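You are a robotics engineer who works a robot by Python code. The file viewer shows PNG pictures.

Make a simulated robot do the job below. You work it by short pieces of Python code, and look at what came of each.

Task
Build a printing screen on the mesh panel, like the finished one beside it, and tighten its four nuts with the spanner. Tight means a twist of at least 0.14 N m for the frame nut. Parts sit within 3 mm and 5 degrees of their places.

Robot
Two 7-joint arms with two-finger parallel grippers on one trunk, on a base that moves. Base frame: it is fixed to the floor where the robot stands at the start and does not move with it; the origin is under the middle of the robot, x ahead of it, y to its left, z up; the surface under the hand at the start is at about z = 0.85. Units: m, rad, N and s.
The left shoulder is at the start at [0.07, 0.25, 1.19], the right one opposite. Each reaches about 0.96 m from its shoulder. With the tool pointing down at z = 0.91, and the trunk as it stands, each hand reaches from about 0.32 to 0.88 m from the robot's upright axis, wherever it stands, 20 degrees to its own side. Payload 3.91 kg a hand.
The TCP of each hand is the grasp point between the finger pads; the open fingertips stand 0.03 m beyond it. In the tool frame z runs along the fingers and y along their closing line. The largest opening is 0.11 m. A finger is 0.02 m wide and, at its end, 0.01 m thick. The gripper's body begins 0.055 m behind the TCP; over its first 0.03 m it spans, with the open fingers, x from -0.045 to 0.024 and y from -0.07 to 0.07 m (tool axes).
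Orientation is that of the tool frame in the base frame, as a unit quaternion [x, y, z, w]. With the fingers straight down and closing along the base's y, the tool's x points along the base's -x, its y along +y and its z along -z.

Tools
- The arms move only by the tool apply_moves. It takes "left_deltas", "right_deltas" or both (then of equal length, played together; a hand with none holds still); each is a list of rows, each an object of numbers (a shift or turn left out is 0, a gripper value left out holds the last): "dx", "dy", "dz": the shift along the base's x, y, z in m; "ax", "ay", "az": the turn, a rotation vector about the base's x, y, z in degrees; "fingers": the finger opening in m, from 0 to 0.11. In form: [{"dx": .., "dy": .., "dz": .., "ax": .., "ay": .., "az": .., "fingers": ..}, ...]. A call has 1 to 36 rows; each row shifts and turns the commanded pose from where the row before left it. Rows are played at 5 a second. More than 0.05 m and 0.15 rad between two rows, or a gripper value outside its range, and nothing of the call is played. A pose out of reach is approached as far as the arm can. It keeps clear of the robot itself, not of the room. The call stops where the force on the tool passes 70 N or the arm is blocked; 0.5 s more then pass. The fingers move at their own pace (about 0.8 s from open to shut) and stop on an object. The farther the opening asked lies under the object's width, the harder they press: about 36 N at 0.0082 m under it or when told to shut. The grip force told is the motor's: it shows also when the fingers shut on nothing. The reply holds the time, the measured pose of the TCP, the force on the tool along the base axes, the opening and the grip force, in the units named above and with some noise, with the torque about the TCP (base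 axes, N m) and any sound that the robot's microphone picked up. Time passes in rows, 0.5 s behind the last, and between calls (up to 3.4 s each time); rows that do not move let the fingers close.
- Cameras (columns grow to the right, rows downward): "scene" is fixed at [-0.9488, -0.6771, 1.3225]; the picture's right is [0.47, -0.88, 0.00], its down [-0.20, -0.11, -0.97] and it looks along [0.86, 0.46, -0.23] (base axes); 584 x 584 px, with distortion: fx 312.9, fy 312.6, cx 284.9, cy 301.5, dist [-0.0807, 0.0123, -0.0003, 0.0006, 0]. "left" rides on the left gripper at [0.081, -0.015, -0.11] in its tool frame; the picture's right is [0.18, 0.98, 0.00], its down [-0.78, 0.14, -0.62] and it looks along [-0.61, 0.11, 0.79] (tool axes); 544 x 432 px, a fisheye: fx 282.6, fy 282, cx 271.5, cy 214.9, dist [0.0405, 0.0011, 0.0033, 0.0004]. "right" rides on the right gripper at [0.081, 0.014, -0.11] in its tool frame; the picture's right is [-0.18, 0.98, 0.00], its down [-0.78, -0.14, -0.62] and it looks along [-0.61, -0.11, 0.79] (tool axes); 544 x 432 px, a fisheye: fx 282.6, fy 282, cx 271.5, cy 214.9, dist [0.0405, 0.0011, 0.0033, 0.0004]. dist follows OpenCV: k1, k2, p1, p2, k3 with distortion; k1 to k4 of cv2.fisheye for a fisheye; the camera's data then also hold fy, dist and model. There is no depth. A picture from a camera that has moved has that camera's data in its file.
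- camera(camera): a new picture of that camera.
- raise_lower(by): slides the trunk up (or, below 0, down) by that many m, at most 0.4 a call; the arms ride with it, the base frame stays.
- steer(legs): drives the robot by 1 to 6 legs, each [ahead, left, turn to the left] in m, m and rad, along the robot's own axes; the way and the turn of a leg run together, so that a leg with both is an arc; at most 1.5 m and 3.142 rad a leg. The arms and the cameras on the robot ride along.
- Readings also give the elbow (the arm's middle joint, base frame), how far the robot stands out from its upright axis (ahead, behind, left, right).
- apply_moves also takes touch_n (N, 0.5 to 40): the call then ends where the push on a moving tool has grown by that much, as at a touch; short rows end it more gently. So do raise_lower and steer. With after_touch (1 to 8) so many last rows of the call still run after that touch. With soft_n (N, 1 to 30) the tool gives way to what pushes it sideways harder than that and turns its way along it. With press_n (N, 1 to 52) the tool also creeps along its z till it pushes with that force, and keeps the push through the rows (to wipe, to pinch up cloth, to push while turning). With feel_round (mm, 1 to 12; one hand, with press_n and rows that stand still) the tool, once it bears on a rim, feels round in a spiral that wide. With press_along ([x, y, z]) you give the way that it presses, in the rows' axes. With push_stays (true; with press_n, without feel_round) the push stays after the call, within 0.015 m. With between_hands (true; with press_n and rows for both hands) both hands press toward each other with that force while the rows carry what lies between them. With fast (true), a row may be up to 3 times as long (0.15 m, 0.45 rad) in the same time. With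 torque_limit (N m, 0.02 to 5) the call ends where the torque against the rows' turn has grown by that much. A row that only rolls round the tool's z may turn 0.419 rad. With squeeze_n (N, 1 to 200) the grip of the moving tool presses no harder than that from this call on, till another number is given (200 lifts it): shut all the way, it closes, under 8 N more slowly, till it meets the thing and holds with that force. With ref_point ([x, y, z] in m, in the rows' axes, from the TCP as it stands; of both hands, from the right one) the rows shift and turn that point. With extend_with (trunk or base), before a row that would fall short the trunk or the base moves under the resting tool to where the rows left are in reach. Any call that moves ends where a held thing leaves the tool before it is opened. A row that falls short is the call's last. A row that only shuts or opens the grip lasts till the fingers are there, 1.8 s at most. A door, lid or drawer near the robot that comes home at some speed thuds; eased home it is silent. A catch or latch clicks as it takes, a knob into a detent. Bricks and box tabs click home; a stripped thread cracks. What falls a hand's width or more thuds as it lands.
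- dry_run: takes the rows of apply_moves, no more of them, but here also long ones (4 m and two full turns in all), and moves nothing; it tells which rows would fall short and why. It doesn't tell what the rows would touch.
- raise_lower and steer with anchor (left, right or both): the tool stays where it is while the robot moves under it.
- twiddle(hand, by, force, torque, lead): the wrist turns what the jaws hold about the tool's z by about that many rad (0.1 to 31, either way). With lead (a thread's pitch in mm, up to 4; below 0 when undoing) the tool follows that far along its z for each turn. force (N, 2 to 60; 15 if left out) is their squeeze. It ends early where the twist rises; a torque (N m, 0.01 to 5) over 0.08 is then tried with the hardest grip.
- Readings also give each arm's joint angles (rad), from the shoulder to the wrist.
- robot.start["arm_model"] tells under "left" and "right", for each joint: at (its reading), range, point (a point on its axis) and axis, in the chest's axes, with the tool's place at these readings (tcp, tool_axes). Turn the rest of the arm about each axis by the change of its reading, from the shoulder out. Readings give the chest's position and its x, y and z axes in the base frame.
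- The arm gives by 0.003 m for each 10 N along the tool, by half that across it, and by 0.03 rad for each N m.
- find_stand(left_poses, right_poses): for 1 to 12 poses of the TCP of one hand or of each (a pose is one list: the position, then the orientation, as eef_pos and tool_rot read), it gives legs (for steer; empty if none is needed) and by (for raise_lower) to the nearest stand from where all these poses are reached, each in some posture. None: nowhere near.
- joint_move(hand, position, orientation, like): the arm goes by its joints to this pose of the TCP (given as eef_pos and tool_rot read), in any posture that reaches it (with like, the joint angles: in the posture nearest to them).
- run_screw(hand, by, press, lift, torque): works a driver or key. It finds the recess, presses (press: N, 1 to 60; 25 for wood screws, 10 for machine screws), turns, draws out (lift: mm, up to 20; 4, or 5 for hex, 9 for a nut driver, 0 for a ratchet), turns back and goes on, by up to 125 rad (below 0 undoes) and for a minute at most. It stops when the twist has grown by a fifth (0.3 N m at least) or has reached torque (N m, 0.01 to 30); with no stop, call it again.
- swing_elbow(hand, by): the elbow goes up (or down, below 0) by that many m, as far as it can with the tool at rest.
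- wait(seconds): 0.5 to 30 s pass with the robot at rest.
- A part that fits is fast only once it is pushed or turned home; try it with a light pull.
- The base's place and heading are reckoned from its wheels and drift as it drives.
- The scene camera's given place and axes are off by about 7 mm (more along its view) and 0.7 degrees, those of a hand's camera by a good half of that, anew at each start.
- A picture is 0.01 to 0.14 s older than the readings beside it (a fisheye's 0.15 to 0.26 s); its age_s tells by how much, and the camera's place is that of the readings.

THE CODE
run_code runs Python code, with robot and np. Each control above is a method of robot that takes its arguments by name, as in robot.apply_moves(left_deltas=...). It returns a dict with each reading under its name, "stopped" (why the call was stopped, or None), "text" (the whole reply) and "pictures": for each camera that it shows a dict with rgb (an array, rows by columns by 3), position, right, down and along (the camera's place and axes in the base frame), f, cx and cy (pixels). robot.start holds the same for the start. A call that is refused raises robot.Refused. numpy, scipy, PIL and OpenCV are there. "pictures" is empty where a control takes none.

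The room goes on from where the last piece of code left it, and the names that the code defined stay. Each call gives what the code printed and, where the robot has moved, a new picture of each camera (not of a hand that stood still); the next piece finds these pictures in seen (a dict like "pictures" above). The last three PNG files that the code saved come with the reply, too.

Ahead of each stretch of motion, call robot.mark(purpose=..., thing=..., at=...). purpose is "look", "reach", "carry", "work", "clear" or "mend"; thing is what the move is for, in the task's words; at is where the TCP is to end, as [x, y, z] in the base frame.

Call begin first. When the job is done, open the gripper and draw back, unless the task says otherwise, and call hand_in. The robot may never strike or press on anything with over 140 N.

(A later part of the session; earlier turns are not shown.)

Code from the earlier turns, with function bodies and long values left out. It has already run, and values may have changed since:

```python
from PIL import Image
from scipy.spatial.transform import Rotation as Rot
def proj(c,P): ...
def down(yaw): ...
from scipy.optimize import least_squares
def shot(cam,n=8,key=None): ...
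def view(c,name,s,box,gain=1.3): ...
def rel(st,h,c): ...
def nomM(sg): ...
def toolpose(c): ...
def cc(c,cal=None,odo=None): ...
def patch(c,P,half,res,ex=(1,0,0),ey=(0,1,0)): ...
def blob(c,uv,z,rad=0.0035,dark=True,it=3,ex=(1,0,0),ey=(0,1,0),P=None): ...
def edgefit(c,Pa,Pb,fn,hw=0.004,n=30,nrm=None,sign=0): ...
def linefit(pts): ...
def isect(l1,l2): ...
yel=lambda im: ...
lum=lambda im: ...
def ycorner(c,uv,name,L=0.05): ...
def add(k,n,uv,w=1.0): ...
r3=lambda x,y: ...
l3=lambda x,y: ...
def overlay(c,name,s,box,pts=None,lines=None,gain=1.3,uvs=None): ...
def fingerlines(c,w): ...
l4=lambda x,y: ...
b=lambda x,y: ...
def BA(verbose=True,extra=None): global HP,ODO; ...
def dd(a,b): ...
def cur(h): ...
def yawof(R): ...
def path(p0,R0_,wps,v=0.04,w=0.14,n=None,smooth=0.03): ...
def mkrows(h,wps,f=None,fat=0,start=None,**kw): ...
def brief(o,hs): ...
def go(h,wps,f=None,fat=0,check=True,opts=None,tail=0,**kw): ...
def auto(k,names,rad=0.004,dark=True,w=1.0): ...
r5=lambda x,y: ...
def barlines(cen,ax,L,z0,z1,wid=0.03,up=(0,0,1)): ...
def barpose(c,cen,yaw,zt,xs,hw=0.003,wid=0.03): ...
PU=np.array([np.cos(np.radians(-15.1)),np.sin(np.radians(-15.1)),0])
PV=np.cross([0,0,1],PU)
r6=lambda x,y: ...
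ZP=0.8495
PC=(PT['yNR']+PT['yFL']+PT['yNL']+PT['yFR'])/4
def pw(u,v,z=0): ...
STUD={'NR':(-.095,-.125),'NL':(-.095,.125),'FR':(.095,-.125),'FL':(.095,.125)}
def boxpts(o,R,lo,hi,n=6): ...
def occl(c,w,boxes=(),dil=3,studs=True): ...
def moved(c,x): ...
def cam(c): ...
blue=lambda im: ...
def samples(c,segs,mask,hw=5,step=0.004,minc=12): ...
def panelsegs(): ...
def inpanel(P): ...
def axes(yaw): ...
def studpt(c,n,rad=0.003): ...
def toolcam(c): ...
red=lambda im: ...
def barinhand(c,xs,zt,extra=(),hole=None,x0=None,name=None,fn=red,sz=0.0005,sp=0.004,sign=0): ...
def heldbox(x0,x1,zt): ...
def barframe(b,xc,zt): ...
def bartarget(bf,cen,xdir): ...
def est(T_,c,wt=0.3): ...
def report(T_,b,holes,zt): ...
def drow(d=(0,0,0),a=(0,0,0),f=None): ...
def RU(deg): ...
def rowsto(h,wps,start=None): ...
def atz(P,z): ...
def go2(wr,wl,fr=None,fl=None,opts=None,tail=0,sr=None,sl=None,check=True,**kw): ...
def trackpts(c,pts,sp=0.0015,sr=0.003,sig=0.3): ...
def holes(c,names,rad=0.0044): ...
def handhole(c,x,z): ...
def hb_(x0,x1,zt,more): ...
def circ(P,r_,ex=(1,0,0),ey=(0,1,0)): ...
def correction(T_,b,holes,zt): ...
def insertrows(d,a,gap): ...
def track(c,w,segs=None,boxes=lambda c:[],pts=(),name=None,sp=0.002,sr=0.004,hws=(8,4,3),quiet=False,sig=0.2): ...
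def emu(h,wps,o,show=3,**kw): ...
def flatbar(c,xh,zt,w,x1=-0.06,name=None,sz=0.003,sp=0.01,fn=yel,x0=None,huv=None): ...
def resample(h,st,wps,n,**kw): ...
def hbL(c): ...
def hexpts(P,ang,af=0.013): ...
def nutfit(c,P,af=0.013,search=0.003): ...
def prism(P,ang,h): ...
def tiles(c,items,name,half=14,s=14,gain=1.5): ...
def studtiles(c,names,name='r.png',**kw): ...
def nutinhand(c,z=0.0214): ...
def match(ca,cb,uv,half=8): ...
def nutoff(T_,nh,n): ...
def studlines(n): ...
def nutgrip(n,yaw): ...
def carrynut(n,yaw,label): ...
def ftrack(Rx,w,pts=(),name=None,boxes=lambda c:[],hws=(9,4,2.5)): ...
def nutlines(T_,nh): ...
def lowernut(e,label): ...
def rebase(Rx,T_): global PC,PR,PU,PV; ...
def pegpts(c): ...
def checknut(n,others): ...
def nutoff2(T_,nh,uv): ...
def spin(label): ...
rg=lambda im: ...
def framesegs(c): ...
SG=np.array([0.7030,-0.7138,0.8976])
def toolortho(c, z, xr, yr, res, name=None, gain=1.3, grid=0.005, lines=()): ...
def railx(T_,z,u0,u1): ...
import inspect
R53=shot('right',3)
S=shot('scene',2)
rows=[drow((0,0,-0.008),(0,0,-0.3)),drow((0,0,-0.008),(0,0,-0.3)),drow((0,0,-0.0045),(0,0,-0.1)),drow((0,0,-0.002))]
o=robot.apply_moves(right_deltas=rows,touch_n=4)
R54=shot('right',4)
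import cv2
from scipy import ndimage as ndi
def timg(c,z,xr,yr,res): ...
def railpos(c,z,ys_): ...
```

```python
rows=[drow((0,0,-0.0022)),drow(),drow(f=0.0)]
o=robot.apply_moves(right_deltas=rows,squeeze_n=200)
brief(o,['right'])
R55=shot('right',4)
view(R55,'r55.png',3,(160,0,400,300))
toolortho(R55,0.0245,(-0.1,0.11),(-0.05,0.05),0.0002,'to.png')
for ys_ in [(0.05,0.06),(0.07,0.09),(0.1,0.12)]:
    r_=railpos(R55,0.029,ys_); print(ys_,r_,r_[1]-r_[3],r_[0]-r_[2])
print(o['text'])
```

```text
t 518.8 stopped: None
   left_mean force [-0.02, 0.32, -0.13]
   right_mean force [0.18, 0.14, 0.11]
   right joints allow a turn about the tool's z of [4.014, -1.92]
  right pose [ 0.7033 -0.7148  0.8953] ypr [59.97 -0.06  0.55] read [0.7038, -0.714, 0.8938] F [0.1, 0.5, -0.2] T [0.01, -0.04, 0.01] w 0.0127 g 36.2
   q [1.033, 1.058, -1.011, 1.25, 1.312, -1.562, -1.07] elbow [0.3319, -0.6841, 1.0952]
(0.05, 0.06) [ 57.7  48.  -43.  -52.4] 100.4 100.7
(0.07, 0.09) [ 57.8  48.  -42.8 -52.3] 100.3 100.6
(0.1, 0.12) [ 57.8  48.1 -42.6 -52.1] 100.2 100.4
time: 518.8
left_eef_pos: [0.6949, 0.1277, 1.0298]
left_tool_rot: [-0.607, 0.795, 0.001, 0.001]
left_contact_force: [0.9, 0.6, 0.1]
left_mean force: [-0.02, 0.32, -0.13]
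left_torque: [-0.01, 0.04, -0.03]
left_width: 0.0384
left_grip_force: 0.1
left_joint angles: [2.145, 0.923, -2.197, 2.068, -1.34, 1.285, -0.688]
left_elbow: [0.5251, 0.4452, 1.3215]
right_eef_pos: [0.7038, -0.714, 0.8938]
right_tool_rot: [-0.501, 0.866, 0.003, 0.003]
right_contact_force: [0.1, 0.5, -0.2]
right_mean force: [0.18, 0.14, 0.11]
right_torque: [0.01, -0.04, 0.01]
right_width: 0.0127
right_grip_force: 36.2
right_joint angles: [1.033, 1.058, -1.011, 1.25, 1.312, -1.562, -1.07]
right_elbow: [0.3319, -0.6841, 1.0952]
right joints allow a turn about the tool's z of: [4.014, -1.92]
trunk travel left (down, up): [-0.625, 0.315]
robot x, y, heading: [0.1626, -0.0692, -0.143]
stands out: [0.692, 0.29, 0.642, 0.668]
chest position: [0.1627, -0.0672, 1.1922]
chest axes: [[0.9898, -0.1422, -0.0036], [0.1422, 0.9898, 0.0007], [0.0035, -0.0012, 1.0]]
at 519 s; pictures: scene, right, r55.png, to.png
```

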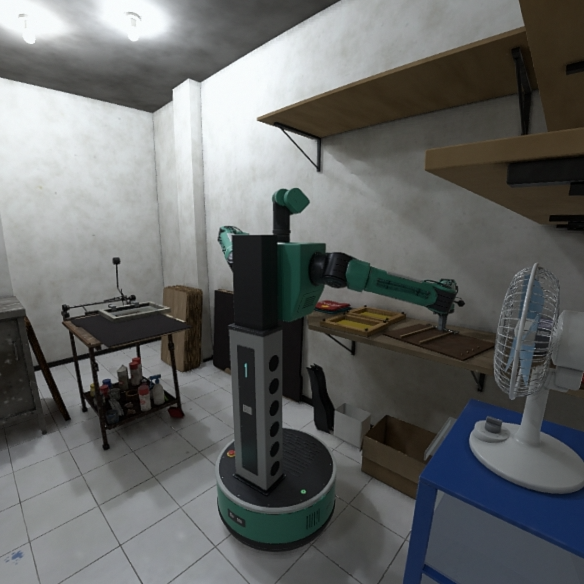

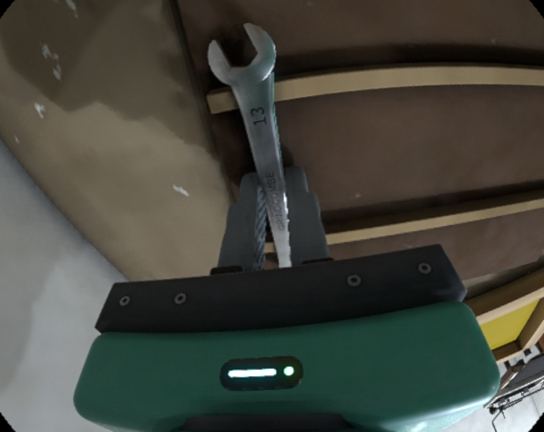

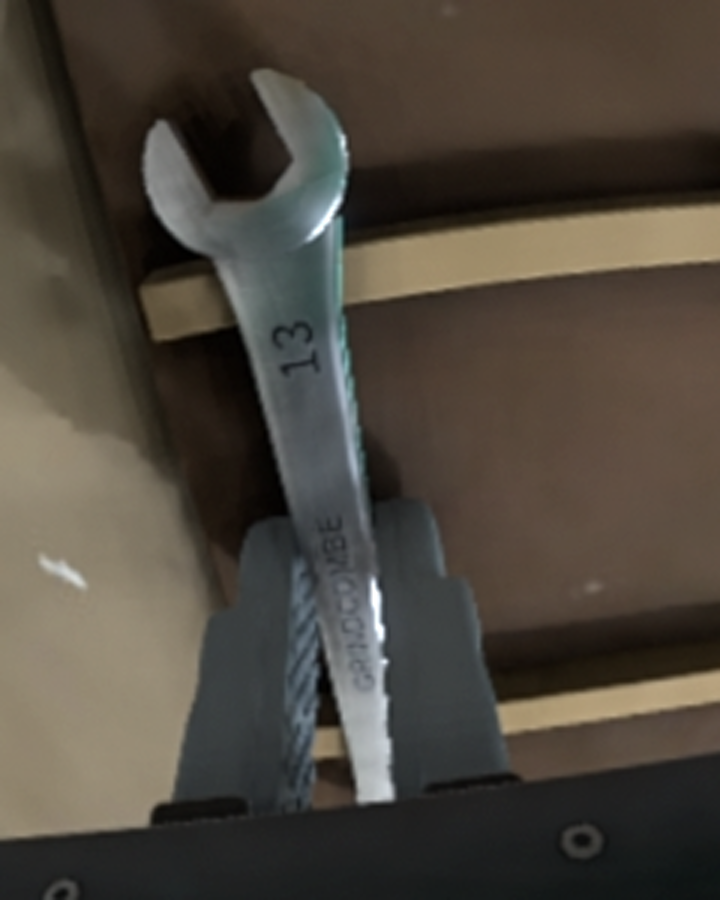

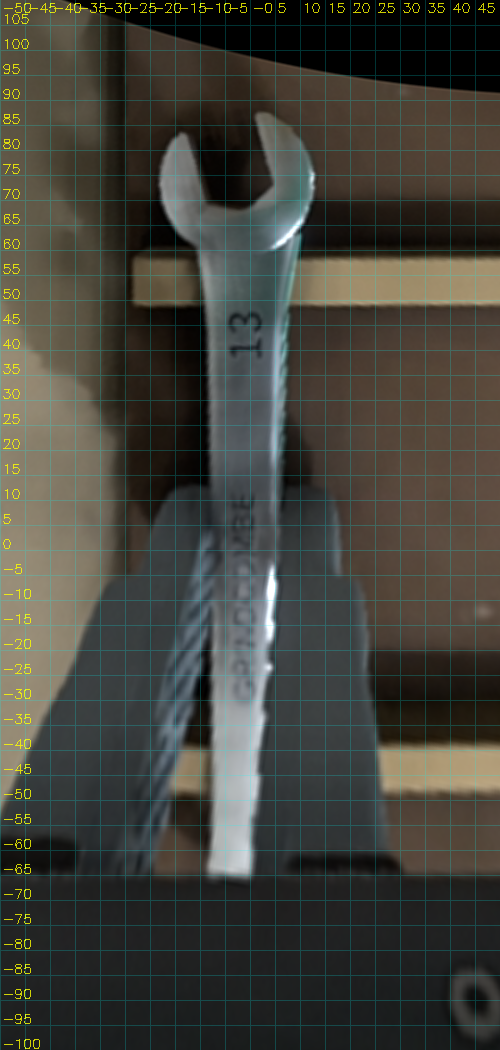

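```python
R55=shot('right',12)
toolortho(R55,0.0226,(0.055,0.095),(-0.025,0.02),0.00005,'to.png',gain=1.8,grid=0.005)
print(PC,PU,PV, {k:np.round(pw(*STUD[k],0.024),4) if len(STUD[k])==2 else STUD[k] for k in STUD})
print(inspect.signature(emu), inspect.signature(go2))
import types
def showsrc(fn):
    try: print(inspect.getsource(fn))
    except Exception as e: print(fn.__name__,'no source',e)
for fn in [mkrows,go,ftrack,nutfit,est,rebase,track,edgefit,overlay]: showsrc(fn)
```

```text
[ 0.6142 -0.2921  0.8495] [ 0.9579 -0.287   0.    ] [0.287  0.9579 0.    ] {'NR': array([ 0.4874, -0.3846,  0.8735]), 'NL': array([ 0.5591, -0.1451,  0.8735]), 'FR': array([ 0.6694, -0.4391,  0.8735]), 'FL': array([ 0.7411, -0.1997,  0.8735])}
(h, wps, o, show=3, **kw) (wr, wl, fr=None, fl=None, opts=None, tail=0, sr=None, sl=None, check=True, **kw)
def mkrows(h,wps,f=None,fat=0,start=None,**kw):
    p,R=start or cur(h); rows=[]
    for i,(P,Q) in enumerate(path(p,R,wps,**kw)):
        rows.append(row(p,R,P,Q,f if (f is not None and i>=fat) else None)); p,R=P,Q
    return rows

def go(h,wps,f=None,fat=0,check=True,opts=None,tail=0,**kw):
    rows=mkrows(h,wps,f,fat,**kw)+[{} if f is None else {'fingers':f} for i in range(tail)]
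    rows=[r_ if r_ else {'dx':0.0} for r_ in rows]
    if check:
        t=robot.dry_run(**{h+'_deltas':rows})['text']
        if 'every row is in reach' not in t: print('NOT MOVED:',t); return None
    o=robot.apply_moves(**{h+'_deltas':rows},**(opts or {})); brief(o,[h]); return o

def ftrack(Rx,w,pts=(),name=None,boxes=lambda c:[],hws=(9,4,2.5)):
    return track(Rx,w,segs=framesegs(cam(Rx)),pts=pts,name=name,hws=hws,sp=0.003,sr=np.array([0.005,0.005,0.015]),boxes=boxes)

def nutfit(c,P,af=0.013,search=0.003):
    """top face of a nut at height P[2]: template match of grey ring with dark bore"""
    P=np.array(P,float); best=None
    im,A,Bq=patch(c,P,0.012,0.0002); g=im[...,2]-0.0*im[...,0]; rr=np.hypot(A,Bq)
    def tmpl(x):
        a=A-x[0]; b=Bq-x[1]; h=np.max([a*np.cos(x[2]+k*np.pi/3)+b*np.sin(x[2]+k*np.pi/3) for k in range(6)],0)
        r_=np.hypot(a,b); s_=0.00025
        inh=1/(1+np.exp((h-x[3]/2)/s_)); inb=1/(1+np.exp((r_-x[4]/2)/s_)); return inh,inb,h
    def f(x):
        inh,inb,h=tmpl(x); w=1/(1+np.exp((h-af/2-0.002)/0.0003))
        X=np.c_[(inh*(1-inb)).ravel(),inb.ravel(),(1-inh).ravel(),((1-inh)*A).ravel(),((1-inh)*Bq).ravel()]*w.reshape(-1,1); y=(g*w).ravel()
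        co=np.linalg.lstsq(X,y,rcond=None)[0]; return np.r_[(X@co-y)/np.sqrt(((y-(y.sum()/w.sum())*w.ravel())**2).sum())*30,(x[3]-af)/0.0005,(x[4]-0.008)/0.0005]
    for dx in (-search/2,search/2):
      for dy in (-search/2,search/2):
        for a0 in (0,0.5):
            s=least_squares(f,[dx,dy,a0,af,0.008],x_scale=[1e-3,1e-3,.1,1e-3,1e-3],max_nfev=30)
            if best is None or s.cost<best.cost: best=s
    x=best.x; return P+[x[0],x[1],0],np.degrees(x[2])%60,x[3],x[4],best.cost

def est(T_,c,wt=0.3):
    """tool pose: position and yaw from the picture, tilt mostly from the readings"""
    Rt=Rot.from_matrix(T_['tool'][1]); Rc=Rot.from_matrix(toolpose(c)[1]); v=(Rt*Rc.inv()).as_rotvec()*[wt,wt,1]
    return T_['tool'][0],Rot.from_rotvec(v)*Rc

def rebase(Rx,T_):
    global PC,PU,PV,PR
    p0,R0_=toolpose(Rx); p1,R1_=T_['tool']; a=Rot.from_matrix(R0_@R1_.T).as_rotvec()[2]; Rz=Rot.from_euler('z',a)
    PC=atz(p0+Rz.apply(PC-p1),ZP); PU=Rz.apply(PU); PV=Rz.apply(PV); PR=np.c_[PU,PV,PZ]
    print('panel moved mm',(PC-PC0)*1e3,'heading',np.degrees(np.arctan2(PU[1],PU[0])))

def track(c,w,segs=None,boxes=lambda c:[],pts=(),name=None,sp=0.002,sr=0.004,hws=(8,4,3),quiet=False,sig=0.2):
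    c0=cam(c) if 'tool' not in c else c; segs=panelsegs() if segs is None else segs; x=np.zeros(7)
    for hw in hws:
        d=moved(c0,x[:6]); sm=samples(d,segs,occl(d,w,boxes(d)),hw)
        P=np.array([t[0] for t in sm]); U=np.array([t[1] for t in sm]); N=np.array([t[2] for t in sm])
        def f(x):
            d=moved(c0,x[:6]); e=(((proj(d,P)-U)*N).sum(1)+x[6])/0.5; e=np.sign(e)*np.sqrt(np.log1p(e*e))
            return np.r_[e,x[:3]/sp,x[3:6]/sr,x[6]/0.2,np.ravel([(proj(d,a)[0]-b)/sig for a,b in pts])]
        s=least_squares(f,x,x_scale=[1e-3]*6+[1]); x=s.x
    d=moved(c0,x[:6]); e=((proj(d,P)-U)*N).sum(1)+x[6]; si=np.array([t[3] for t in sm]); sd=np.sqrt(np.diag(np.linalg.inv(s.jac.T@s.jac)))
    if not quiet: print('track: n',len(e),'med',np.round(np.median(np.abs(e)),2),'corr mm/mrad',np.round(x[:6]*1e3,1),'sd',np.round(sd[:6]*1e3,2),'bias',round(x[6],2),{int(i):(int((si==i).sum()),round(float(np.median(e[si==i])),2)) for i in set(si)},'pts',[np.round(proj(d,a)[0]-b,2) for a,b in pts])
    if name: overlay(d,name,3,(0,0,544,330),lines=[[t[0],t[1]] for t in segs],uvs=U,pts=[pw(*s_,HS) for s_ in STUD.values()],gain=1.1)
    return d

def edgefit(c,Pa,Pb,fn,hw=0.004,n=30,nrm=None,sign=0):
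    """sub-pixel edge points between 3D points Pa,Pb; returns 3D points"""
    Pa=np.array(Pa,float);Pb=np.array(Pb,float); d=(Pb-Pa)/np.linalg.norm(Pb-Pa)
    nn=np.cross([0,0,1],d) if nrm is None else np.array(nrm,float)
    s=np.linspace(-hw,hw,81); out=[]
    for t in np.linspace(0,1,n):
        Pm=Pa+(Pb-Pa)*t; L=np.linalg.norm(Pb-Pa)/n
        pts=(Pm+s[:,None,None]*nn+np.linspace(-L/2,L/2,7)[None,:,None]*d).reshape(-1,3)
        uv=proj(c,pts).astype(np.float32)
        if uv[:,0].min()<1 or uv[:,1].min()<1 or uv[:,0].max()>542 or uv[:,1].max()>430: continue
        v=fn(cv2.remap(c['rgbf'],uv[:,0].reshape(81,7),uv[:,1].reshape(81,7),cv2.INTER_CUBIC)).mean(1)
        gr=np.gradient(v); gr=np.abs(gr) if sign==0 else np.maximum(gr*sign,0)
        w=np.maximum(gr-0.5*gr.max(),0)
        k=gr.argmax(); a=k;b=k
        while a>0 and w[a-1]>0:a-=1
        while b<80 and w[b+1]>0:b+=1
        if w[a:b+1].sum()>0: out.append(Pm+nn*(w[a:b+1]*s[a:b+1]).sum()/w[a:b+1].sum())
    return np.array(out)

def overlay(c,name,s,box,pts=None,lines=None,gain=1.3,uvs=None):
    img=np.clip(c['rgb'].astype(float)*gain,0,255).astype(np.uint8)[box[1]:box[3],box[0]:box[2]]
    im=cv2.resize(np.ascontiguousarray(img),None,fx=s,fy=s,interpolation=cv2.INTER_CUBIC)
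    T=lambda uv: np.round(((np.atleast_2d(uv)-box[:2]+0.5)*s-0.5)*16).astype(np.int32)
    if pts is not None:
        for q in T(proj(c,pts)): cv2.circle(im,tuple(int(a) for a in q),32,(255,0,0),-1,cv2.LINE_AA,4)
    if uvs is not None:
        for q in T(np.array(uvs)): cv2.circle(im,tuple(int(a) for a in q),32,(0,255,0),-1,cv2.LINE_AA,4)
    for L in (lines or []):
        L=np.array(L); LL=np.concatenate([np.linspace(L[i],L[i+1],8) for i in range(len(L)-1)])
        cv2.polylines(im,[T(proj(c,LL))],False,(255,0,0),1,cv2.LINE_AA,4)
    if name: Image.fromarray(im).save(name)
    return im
at 519 s; pictures: to.png
```

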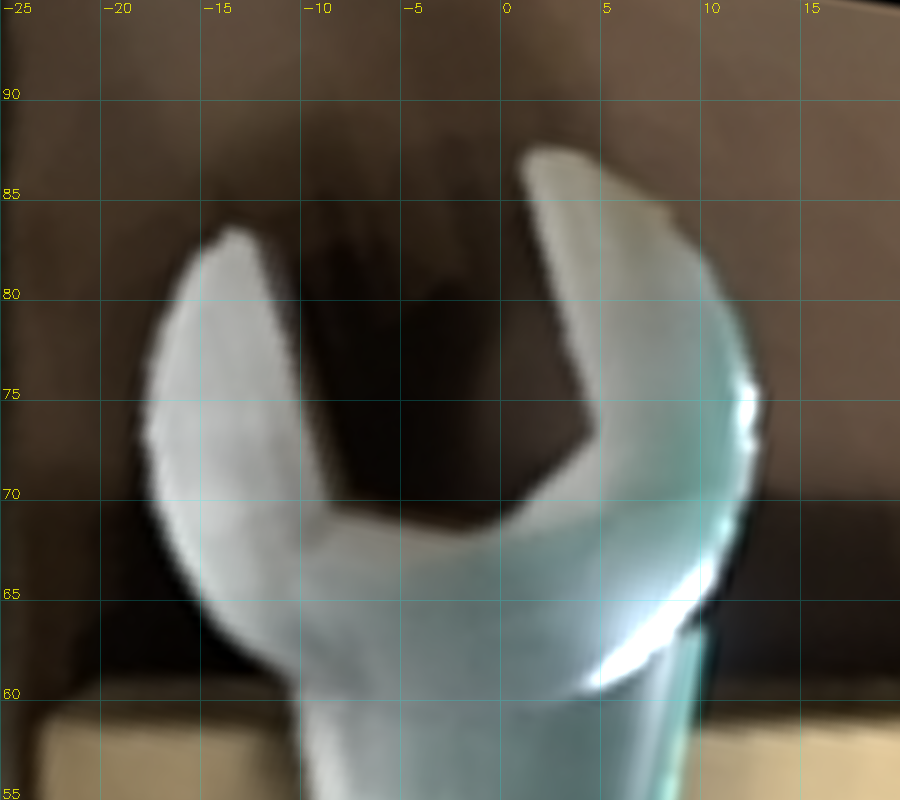

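```python
JS=np.array([0.0755,-0.0030,0.0255]); JA=15.5   # seat centre (mid-plane) and jaw angle
NUT={k:pw(*STUD[k],0.024) for k in STUD}
HJ=0.0072
def spose(N,psi,back=0.0,up=0.0):
    R=down(psi); a=np.array([np.cos(np.radians(psi+180+JA)),np.sin(np.radians(psi+180+JA)),0])
    return np.array(N)+[0,0,HJ+up]-back*a-R.apply(JS),R
PSI={'FR':106.5,'FL':122.5,'NL':71.5,'NR':37.5}
p0,R0=cur('right')
wps=[(p0+[0,0,0.05],R0)]
for k in ['FR','FL','NL','NR']:
    wps+=[spose(NUT[k],PSI[k],0.0165,0.03),spose(NUT[k],PSI[k]),spose(NUT[k],PSI[k]-22),spose(NUT[k],PSI[k]-22,0.0165,0.03)]
    print(k,wps[-3][0],inpanel(wps[-3][0]),inpanel(wps[-2][0]))
wps+=[(p0+[0,0,0.05],R0)]
rows=rowsto('right',wps)
print(robot.dry_run(right_deltas=rows)['text'])
```

```text
FR [ 0.6451 -0.3676  0.9062] [ 0.0512 -0.0635  0.0567] [ 0.0774 -0.0515  0.0567]
FL [ 0.698  -0.1376  0.9062] [0.0359 0.1721 0.0567] [0.0578 0.1908 0.0567]
NL [ 0.5802 -0.0726  0.9062] [-0.0956  0.2006  0.0567] [-0.0673  0.1953  0.0567]
NR [ 0.5454 -0.3363  0.9062] [-0.0532 -0.062   0.0567] [-0.0327 -0.0823  0.0567]
every row is in reach
at 519 s; pictures: scene
```

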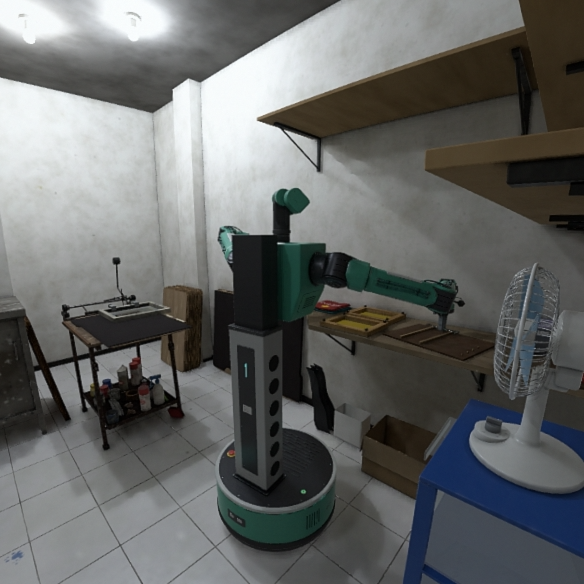

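```python
SGP,SGR=cur('right')   # where the spanner was taken
H=spose(NUT['FR'],PSI['FR'],0.0165,0.022)
robot.mark(purpose='carry',thing='spanner to the far-right nut',at=[float(x) for x in H[0]])
wps=[(atz(SGP,0.95),SGR),(atz(H[0],0.955),H[1]),H]
o=go('right',wps,v=0.028,w=0.09,smooth=0.025)
R56=shot('right',6)
view(R56,'r56.png',2,(0,0,544,432))
T56=ftrack(R56,0.0127,name='t.png',boxes=lambda c:[])
toolortho(R56,0.0226,(0.055,0.105),(-0.03,0.02),0.00006,'to.png',gain=1.5,grid=0.005)
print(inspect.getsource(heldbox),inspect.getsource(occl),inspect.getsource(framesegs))
```

```text
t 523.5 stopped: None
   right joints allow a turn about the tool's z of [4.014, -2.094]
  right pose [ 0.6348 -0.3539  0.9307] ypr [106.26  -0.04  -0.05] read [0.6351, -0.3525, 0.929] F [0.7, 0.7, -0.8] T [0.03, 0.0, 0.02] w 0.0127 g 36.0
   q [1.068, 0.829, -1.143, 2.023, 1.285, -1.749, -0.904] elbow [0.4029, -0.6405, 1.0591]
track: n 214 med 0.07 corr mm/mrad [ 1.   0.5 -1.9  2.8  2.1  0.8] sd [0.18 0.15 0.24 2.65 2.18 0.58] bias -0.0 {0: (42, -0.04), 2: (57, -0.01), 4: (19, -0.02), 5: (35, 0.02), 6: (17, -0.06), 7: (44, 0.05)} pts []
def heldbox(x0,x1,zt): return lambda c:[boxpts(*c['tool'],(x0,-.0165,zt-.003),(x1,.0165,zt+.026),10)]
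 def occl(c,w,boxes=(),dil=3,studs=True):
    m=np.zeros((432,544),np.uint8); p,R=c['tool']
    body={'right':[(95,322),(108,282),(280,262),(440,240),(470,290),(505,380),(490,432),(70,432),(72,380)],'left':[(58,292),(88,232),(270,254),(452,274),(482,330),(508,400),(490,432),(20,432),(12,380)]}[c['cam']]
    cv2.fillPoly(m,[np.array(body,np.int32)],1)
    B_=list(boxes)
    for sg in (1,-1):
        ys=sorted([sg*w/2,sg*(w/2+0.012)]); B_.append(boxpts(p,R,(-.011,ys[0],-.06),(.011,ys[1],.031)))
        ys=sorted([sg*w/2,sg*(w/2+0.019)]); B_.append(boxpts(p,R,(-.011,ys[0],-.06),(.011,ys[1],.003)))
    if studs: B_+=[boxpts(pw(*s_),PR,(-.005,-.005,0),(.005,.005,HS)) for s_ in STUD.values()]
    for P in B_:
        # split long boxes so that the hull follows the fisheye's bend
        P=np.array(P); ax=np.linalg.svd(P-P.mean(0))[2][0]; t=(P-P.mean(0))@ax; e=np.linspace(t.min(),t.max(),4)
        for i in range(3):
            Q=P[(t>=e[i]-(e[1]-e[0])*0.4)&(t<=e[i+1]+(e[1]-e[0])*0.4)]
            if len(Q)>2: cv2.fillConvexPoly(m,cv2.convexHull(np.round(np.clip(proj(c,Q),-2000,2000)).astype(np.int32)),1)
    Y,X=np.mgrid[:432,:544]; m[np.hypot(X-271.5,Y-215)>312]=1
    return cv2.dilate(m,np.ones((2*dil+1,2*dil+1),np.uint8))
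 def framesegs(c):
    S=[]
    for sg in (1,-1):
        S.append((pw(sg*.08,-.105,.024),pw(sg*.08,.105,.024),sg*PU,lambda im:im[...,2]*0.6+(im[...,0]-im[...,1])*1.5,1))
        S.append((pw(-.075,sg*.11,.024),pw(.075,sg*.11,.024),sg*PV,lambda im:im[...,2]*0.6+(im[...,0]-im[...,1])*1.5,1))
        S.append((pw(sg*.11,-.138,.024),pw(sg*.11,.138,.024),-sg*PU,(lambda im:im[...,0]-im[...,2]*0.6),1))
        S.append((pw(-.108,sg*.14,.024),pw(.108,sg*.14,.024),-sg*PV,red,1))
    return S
at 524 s; pictures: scene, right, r56.png, t.png, to.png
```

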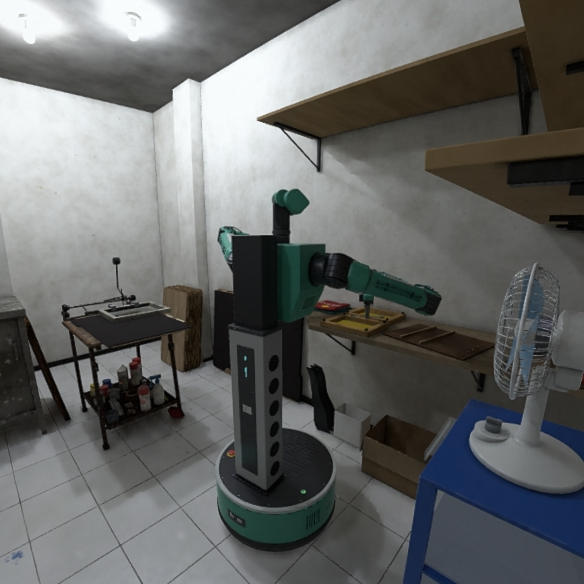

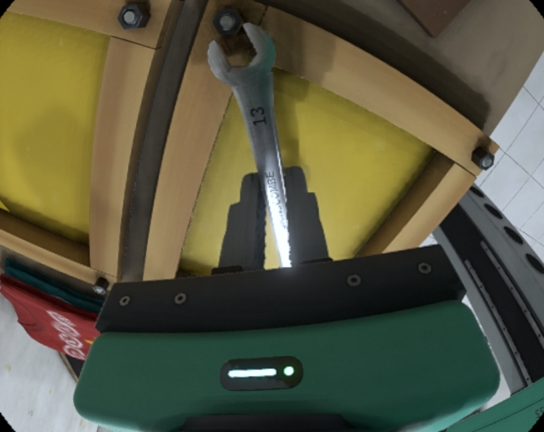

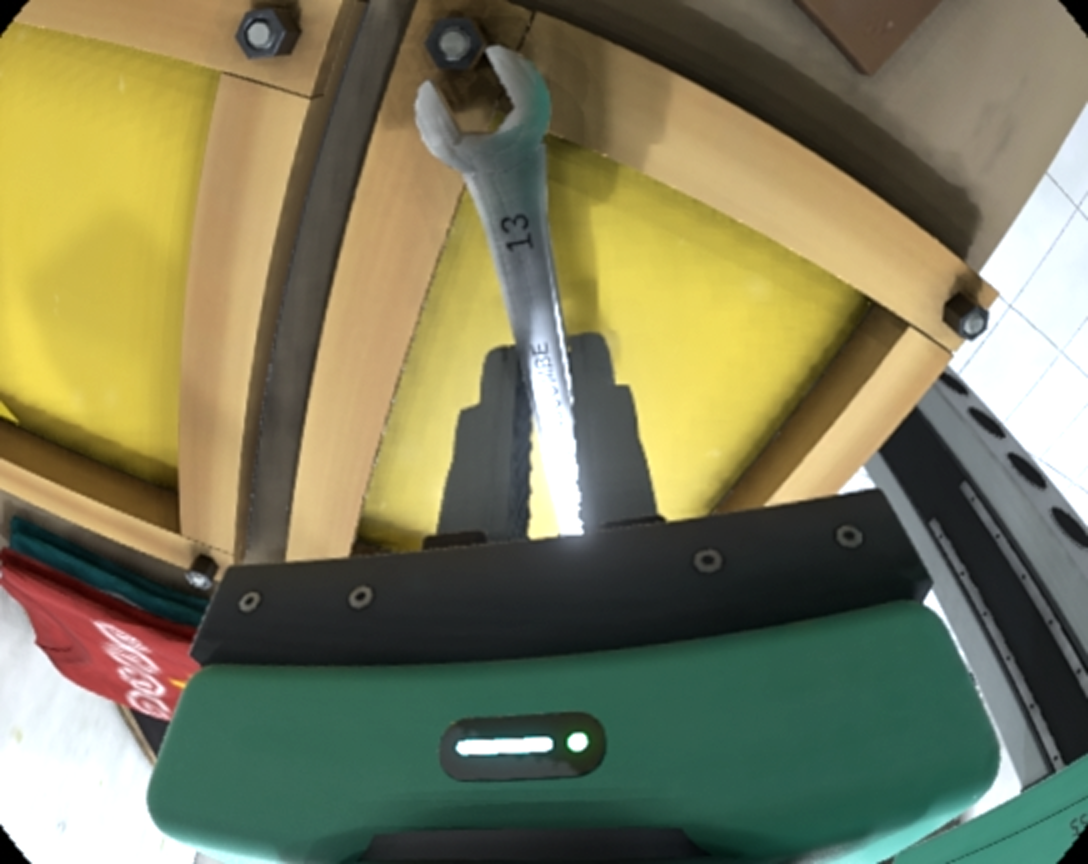

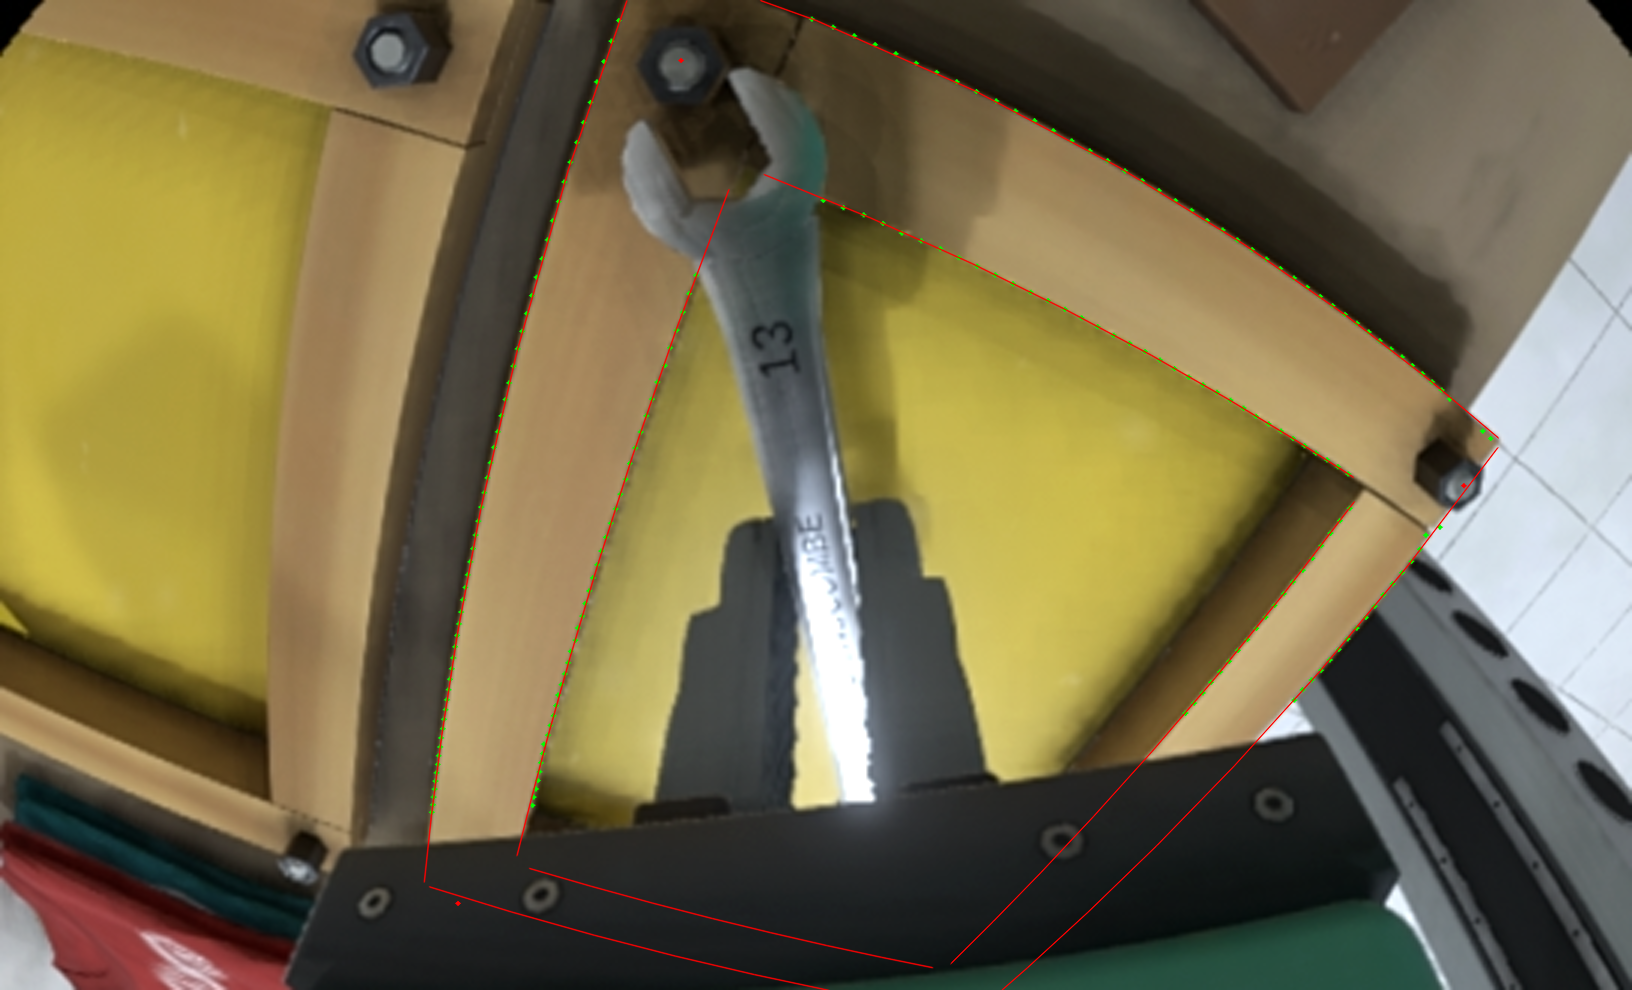

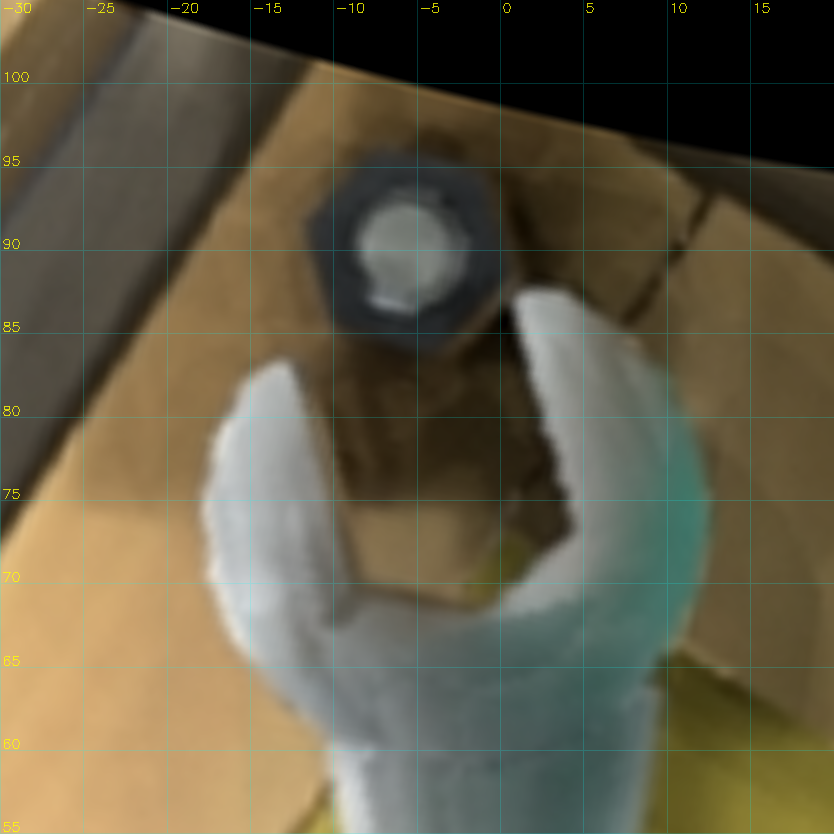

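```python
ZJ=0.0226
AX=np.array([np.cos(np.radians(JA)),-np.sin(np.radians(JA)),0]); LT=np.array([np.sin(np.radians(JA)),np.cos(np.radians(JA)),0])
def spbox(c): return [boxpts(*c['tool'],(-0.09,-0.011,0.021),(0.06,0.010,0.03),10),boxpts(*c['tool'],(0.058,-0.02,0.021),(0.089,0.014,0.03))]
def jawfit(Rx,a0=-0.003,a1=0.008,J=None):
    tc=toolcam(Rx); J=atz(JS if J is None else J,ZJ); out=[]
    for sg in (1,-1):
        E=edgefit(tc,J+a0*AX+sg*0.0069*LT,J+a1*AX+sg*0.0069*LT,lambda im:im[...,2],hw=0.0015,n=12,nrm=sg*LT,sign=1)
        a=(E-J)@AX; l=(E-J)@LT; k=np.polyfit(a,l,1); out.append((k[1]+k[0]*0.003,np.degrees(k[0])))
    return np.round([out[0][0]*1e3,out[1][0]*1e3,(out[0][0]+out[1][0])*500,out[0][1],out[1][1]],2)
def gauge(Rx,k,name=None,search=0.002):
    T_=ftrack(Rx,0.0127,boxes=spbox,name=name); p,R=est(T_,Rx)
    N,ang,af,bore,cost=nutfit(T_,atz(pw(*STUD[k]),ZP+0.0348),search=search)
    pt,Rt=T_['tool']; Nt=Rt.T@(N-pt); d=Nt-JS
    psi=yawof(Rot.from_matrix(Rt)); need=((ang+30-180-JA-psi)+30)%60-30
    print('tool',np.round(p,4),'yaw %.2f'%psi,'| nut',np.round(N,4),'ang %.1f af %.1f cost %.0f'%(ang,af*1e3,cost),'| ahead %.2f side %.2f top-below-jawtop %.2f | yaw needs %+.1f'%(d@AX*1e3,d@LT*1e3,(Nt[2]-ZJ)*1e3,need),'| jaw',jawfit(Rx))
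    return dict(T=T_,p=p,R=R,N=N,ang=ang,psi=psi,need=need,Nt=Nt)
print(jawfit(R55))
G56=gauge(R56,'FR')
tc=toolcam(R56)
toolortho(R56,G56['Nt'][2],(0.08,0.105),(-0.025,0.005),0.00004,'to.png',gain=2.2,grid=0.005)
```

```text
[ 6.84 -6.87 -0.01 -0.31 -0.29]
track: n 204 med 0.07 corr mm/mrad [ 1.   0.5 -1.9  2.8  2.   0.9] sd [0.19 0.15 0.25 2.69 2.23 0.6 ] bias 0.0 {0: (39, -0.04), 2: (53, -0.01), 4: (19, -0.02), 5: (32, 0.02), 6: (17, -0.06), 7: (44, 0.04)} pts []
Traceback (most recent call last):
  File "code113", line 18, in <module>
    G56=gauge(R56,'FR')
  File "code113", line 15, in gauge
    print('tool',np.round(p,4),'yaw %.2f'%psi,'| nut',np.round(N,4),'ang %.1f af %.1f cost %.0f'%(ang,af*1e3,cost),'| ahead %.2f side %.2f top-below-jawtop %.2f | yaw needs %+.1f'%(d@AX*1e3,d@LT*1e3,(Nt[2]-ZJ)*1e3,need),'| jaw',jawfit(Rx))
                               ~~~~~~~~~~^~~~
TypeError: only length-1 arrays can be converted to Python scalars
at 524 s; pictures: none, as the robot has not moved
```

```python
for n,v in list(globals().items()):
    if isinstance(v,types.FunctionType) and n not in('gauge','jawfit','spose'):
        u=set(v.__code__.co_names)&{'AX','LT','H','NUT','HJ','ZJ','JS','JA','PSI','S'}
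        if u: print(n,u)
def gauge(Rx,k,name=None,search=0.002):
    T_=ftrack(Rx,0.0127,boxes=spbox,name=name); p,R=est(T_,Rx)
    N,ang,af,bore,cost=nutfit(T_,atz(pw(*STUD[k]),ZP+0.0348),search=search)
    pt,Rt=T_['tool']; Nt=Rt.T@(N-pt); d=Nt-JS
    psi=yawof(Rot.from_matrix(Rt))[0]; need=((ang+30-180-JA-psi)+30)%60-30
    print('tool',np.round(p,4),'yaw %.2f'%psi,'| nut',np.round(N,4),'ang %.1f af %.1f cost %.0f'%(ang,af*1e3,cost),'| ahead %.2f side %.2f top-below-jawtop %.2f | yaw needs %+.1f'%(d@AX*1e3,d@LT*1e3,(Nt[2]-ZJ)*1e3,need),'| jaw',jawfit(Rx))
    return dict(T=T_,p=p,R=R,N=N,ang=ang,psi=psi,need=need,Nt=Nt)
G56=gauge(R56,'FR')
overlay(G56['T'],'n.png',12,(200,0,270,60),lines=[hexpts(G56['N'],G56['ang'])],gain=2.2)
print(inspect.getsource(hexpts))
```

```text
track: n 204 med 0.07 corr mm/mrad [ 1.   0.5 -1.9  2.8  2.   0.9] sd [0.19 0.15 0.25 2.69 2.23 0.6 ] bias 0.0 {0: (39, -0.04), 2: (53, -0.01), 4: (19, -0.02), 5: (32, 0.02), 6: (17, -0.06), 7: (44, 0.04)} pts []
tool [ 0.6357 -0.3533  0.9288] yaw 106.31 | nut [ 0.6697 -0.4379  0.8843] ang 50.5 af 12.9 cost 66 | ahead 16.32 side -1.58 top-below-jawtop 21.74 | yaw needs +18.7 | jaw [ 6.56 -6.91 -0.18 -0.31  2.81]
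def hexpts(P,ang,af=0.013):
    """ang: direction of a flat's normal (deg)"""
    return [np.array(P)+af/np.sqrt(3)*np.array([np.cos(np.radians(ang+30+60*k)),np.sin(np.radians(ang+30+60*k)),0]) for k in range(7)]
at 524 s; pictures: n.png
```

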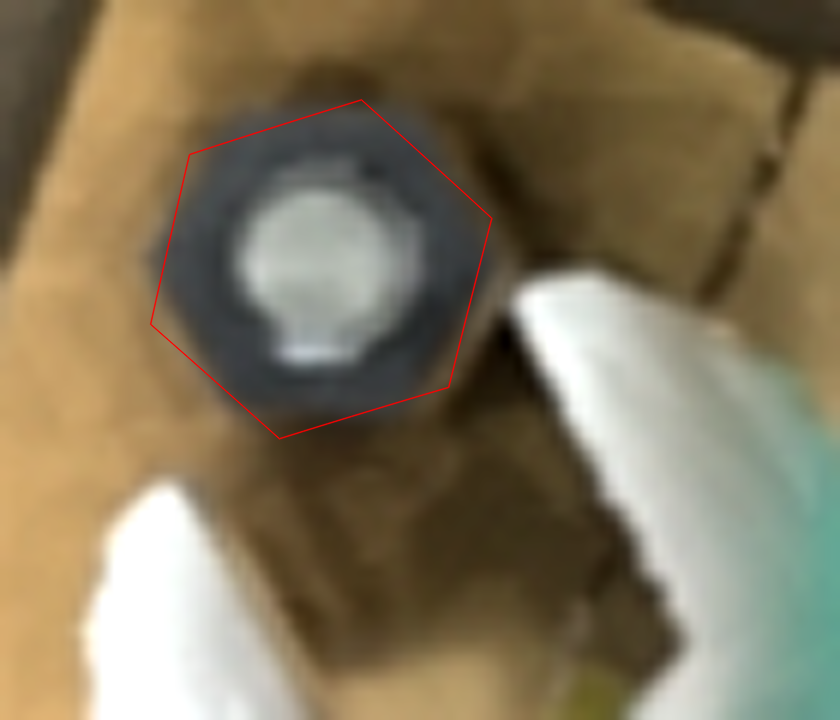

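```python
def hexfit(c,P,show=None,mask=None):
    """outline of the nut's top by colour; returns centre, flat normal (deg mod 60), af"""
    P=np.array(P,float); im,A,Bq=patch(c,P,0.011,0.0001)
    g=(im[...,0]-im[...,2])/(im[...,0]+im[...,2]+8)
    rr=np.hypot(A,Bq); br=im[...,2]
    ring=np.median(br[(rr>0.005)&(rr<0.006)])
    ok=(rr>0.0048)&(rr<0.0092)&~ndi.binary_dilation(br>max(ring*1.9,ring+45),iterations=6)
    if mask is not None: ok&=mask(A,Bq)
    a0,b0,y=A[ok],Bq[ok],g[ok]
    def f(x):
        a=a0-x[0]; b=b0-x[1]; h=np.max([a*np.cos(x[2]+k*np.pi/3)+b*np.sin(x[2]+k*np.pi/3) for k in range(6)],0)
        s=1/(1+np.exp((h-x[3]/2)/0.0003)); X=np.c_[s,1-s,(1-s)*a0*100,(1-s)*b0*100]
        co=np.linalg.lstsq(X,y,rcond=None)[0]; return (X@co-y)
    best=min((least_squares(f,[0,0,t,0.013],x_scale=[1e-3,1e-3,.1,1e-3]) for t in (0,0.35,0.7)),key=lambda s:s.cost)
    x=best.x; C=P+[x[0],x[1],0]; ang=np.degrees(x[2])%60
    return C,ang,x[3],np.sqrt(2*best.cost/len(y))
N0=atz(pw(*STUD['FR']),ZP+0.0345)
C,ang,af,e=hexfit(G56['T'],N0); print(C,ang,af,e,N0)
overlay(G56['T'],'n.png',12,(200,0,270,60),lines=[hexpts(C,ang),hexpts(atz(C,ZP+0.024),ang)],gain=2.2)
im,A,Bq=patch(G56['T'],N0,0.011,0.00003); g=(im[...,0]-im[...,2])/(im[...,0]+im[...,2]+8)
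Image.fromarray(np.clip((g+0.15)*400,0,255).astype(np.uint8)).save('g.png')
```

```text
[ 0.6695 -0.4383  0.884 ] 31.243258035895177 0.013291864741256286 0.04347399909978001 [ 0.6694 -0.4391  0.884 ]
at 524 s; pictures: n.png, g.png
```

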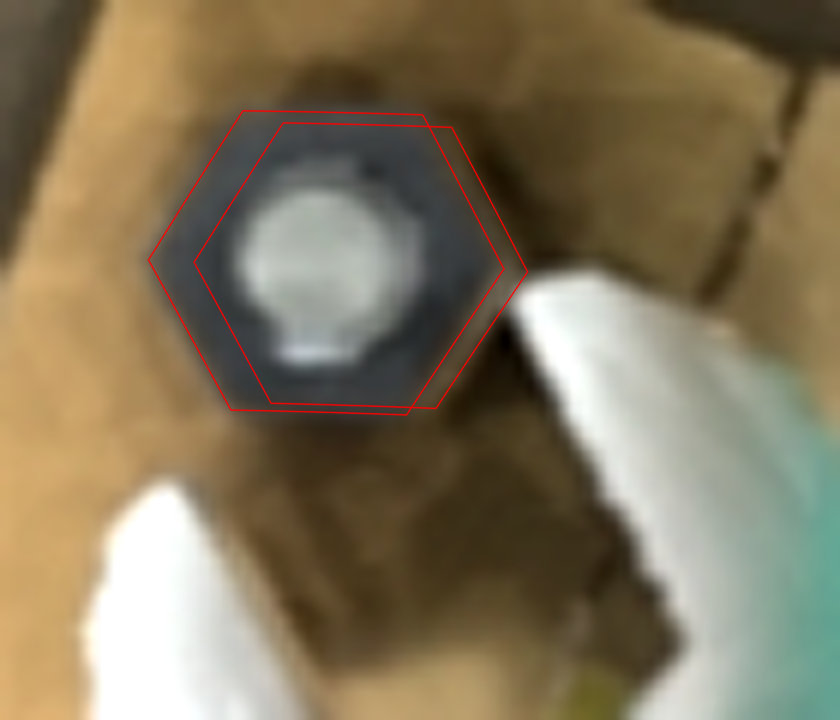

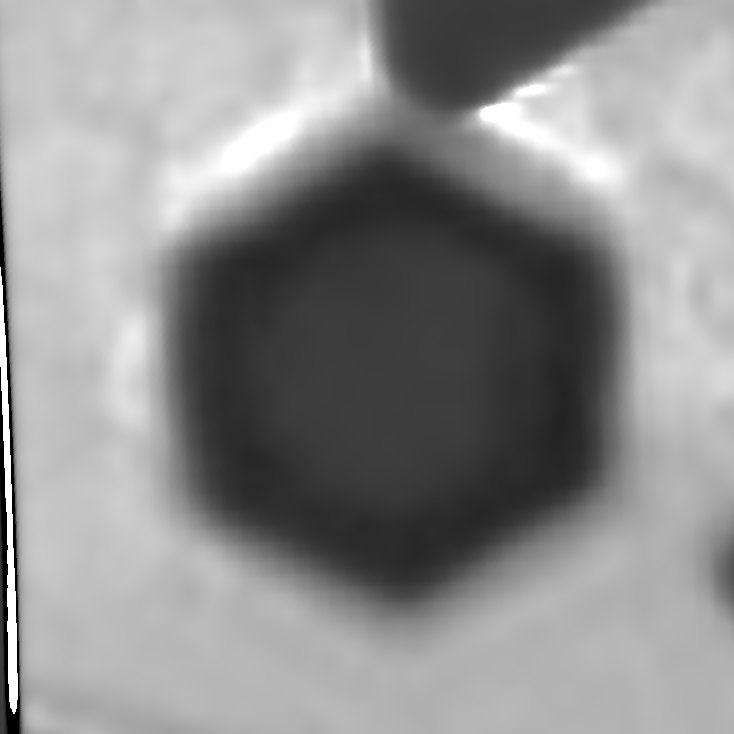

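```python
def gauge(Rx,k,name=None,pic='n.png',fitnut=True):
    T_=ftrack(Rx,0.0127,boxes=spbox,name=name); p,R=est(T_,Rx)
    N,ang,af,e=hexfit(T_,atz(pw(*STUD[k]),ZP+0.0345))
    pt,Rt=T_['tool']; Nt=Rt.T@(N-pt); d=Nt-JS
    psi=yawof(Rot.from_matrix(Rt))[0]; need=((ang+30-180-JA-psi)+30)%60-30
    print('tool',np.round(p,4),'yaw %.2f'%psi,'| nut',np.round(N,4),'ang %.1f af %.1f e %.3f'%(ang,af*1e3,e),'| ahead %.2f side %.2f top-below-jawtop %.2f | yaw needs %+.1f'%(d@AX*1e3,d@LT*1e3,(Nt[2]-ZJ)*1e3,need),'| jaw',jawfit(Rx))
    if pic:
        J=atz(JS,ZJ); L=[[pt+Rt@(J+a*AX+sg*0.00685*LT) for a in (-0.004,0.022)] for sg in (1,-1)]
        overlay(T_,pic,9,(190,0,290,100),lines=[hexpts(N,ang)]+L,gain=1.8)
    return dict(T=T_,p=p,R=R,N=N,ang=ang,psi=psi,need=need,Nt=Nt,ahead=d@AX,side=d@LT)
JS=JS-0.0002*LT
G56=gauge(R56,'FR',pic=None)
psi=G56['psi']+G56['need']
tgt=spose(atz(G56['N'],ZP+0.024),psi,0.0165,0)
print(tgt[0]-G56['p'])
robot.mark(purpose='carry',thing='spanner onto the far-right nut',at=[float(x) for x in spose(atz(G56['N'],ZP+0.024),psi)[0]])
o=go('right',[(tgt[0]+[0,0,0.01],tgt[1]),tgt],start=(G56['p'],G56['R']),v=0.008,smooth=0.004,opts=dict(touch_n=3))
R57=shot('right',6); G57=gauge(R57,'FR')
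```

```text
track: n 204 med 0.07 corr mm/mrad [ 1.   0.5 -1.9  2.8  2.   0.9] sd [0.19 0.15 0.25 2.69 2.23 0.6 ] bias 0.0 {0: (39, -0.04), 2: (53, -0.01), 4: (19, -0.02), 5: (32, 0.02), 6: (17, -0.06), 7: (44, 0.04)} pts []
tool [ 0.6357 -0.3533  0.9288] yaw 106.31 | nut [ 0.6695 -0.4383  0.884 ] ang 31.2 af 13.3 e 0.043 | ahead 16.51 side -1.06 top-below-jawtop 22.04 | yaw needs -0.6 | jaw [ 6.76 -6.71  0.02 -0.32  2.8 ]
[ 0.0017  0.001  -0.0226]
t 525.0 stopped: None
   right joints allow a turn about the tool's z of [4.014, -2.094]
  right pose [ 0.6374 -0.3534  0.9063] ypr [105.88  -0.56  -0.24] read [0.6379, -0.3519, 0.9052] F [-0.3, 0.4, -0.1] T [0.01, -0.06, 0.0] w 0.0127 g 35.9
   q [1.035, 0.824, -1.164, 2.005, 1.234, -1.71, -0.908] elbow [0.4004, -0.6384, 1.0502]
track: n 182 med 0.07 corr mm/mrad [ 0.4  0.3 -0.5  3.5  2.1 -1.4] sd [0.13 0.09 0.23 2.66 2.   0.61] bias 0.05 {0: (32, -0.06), 2: (47, -0.03), 4: (12, -0.05), 5: (33, 0.04), 6: (15, -0.09), 7: (43, 0.05)} pts []
tool [ 0.6378 -0.353   0.9058] yaw 105.80 | nut [ 0.6693 -0.4353  0.884 ] ang 34.7 af 36.5 e 10.626 | ahead 13.04 side -1.08 top-below-jawtop -0.51 | yaw needs +3.4 | jaw [ 6.76 -6.97 -0.1  -0.54  0.33]
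at 525 s; pictures: scene, right, n.png
```

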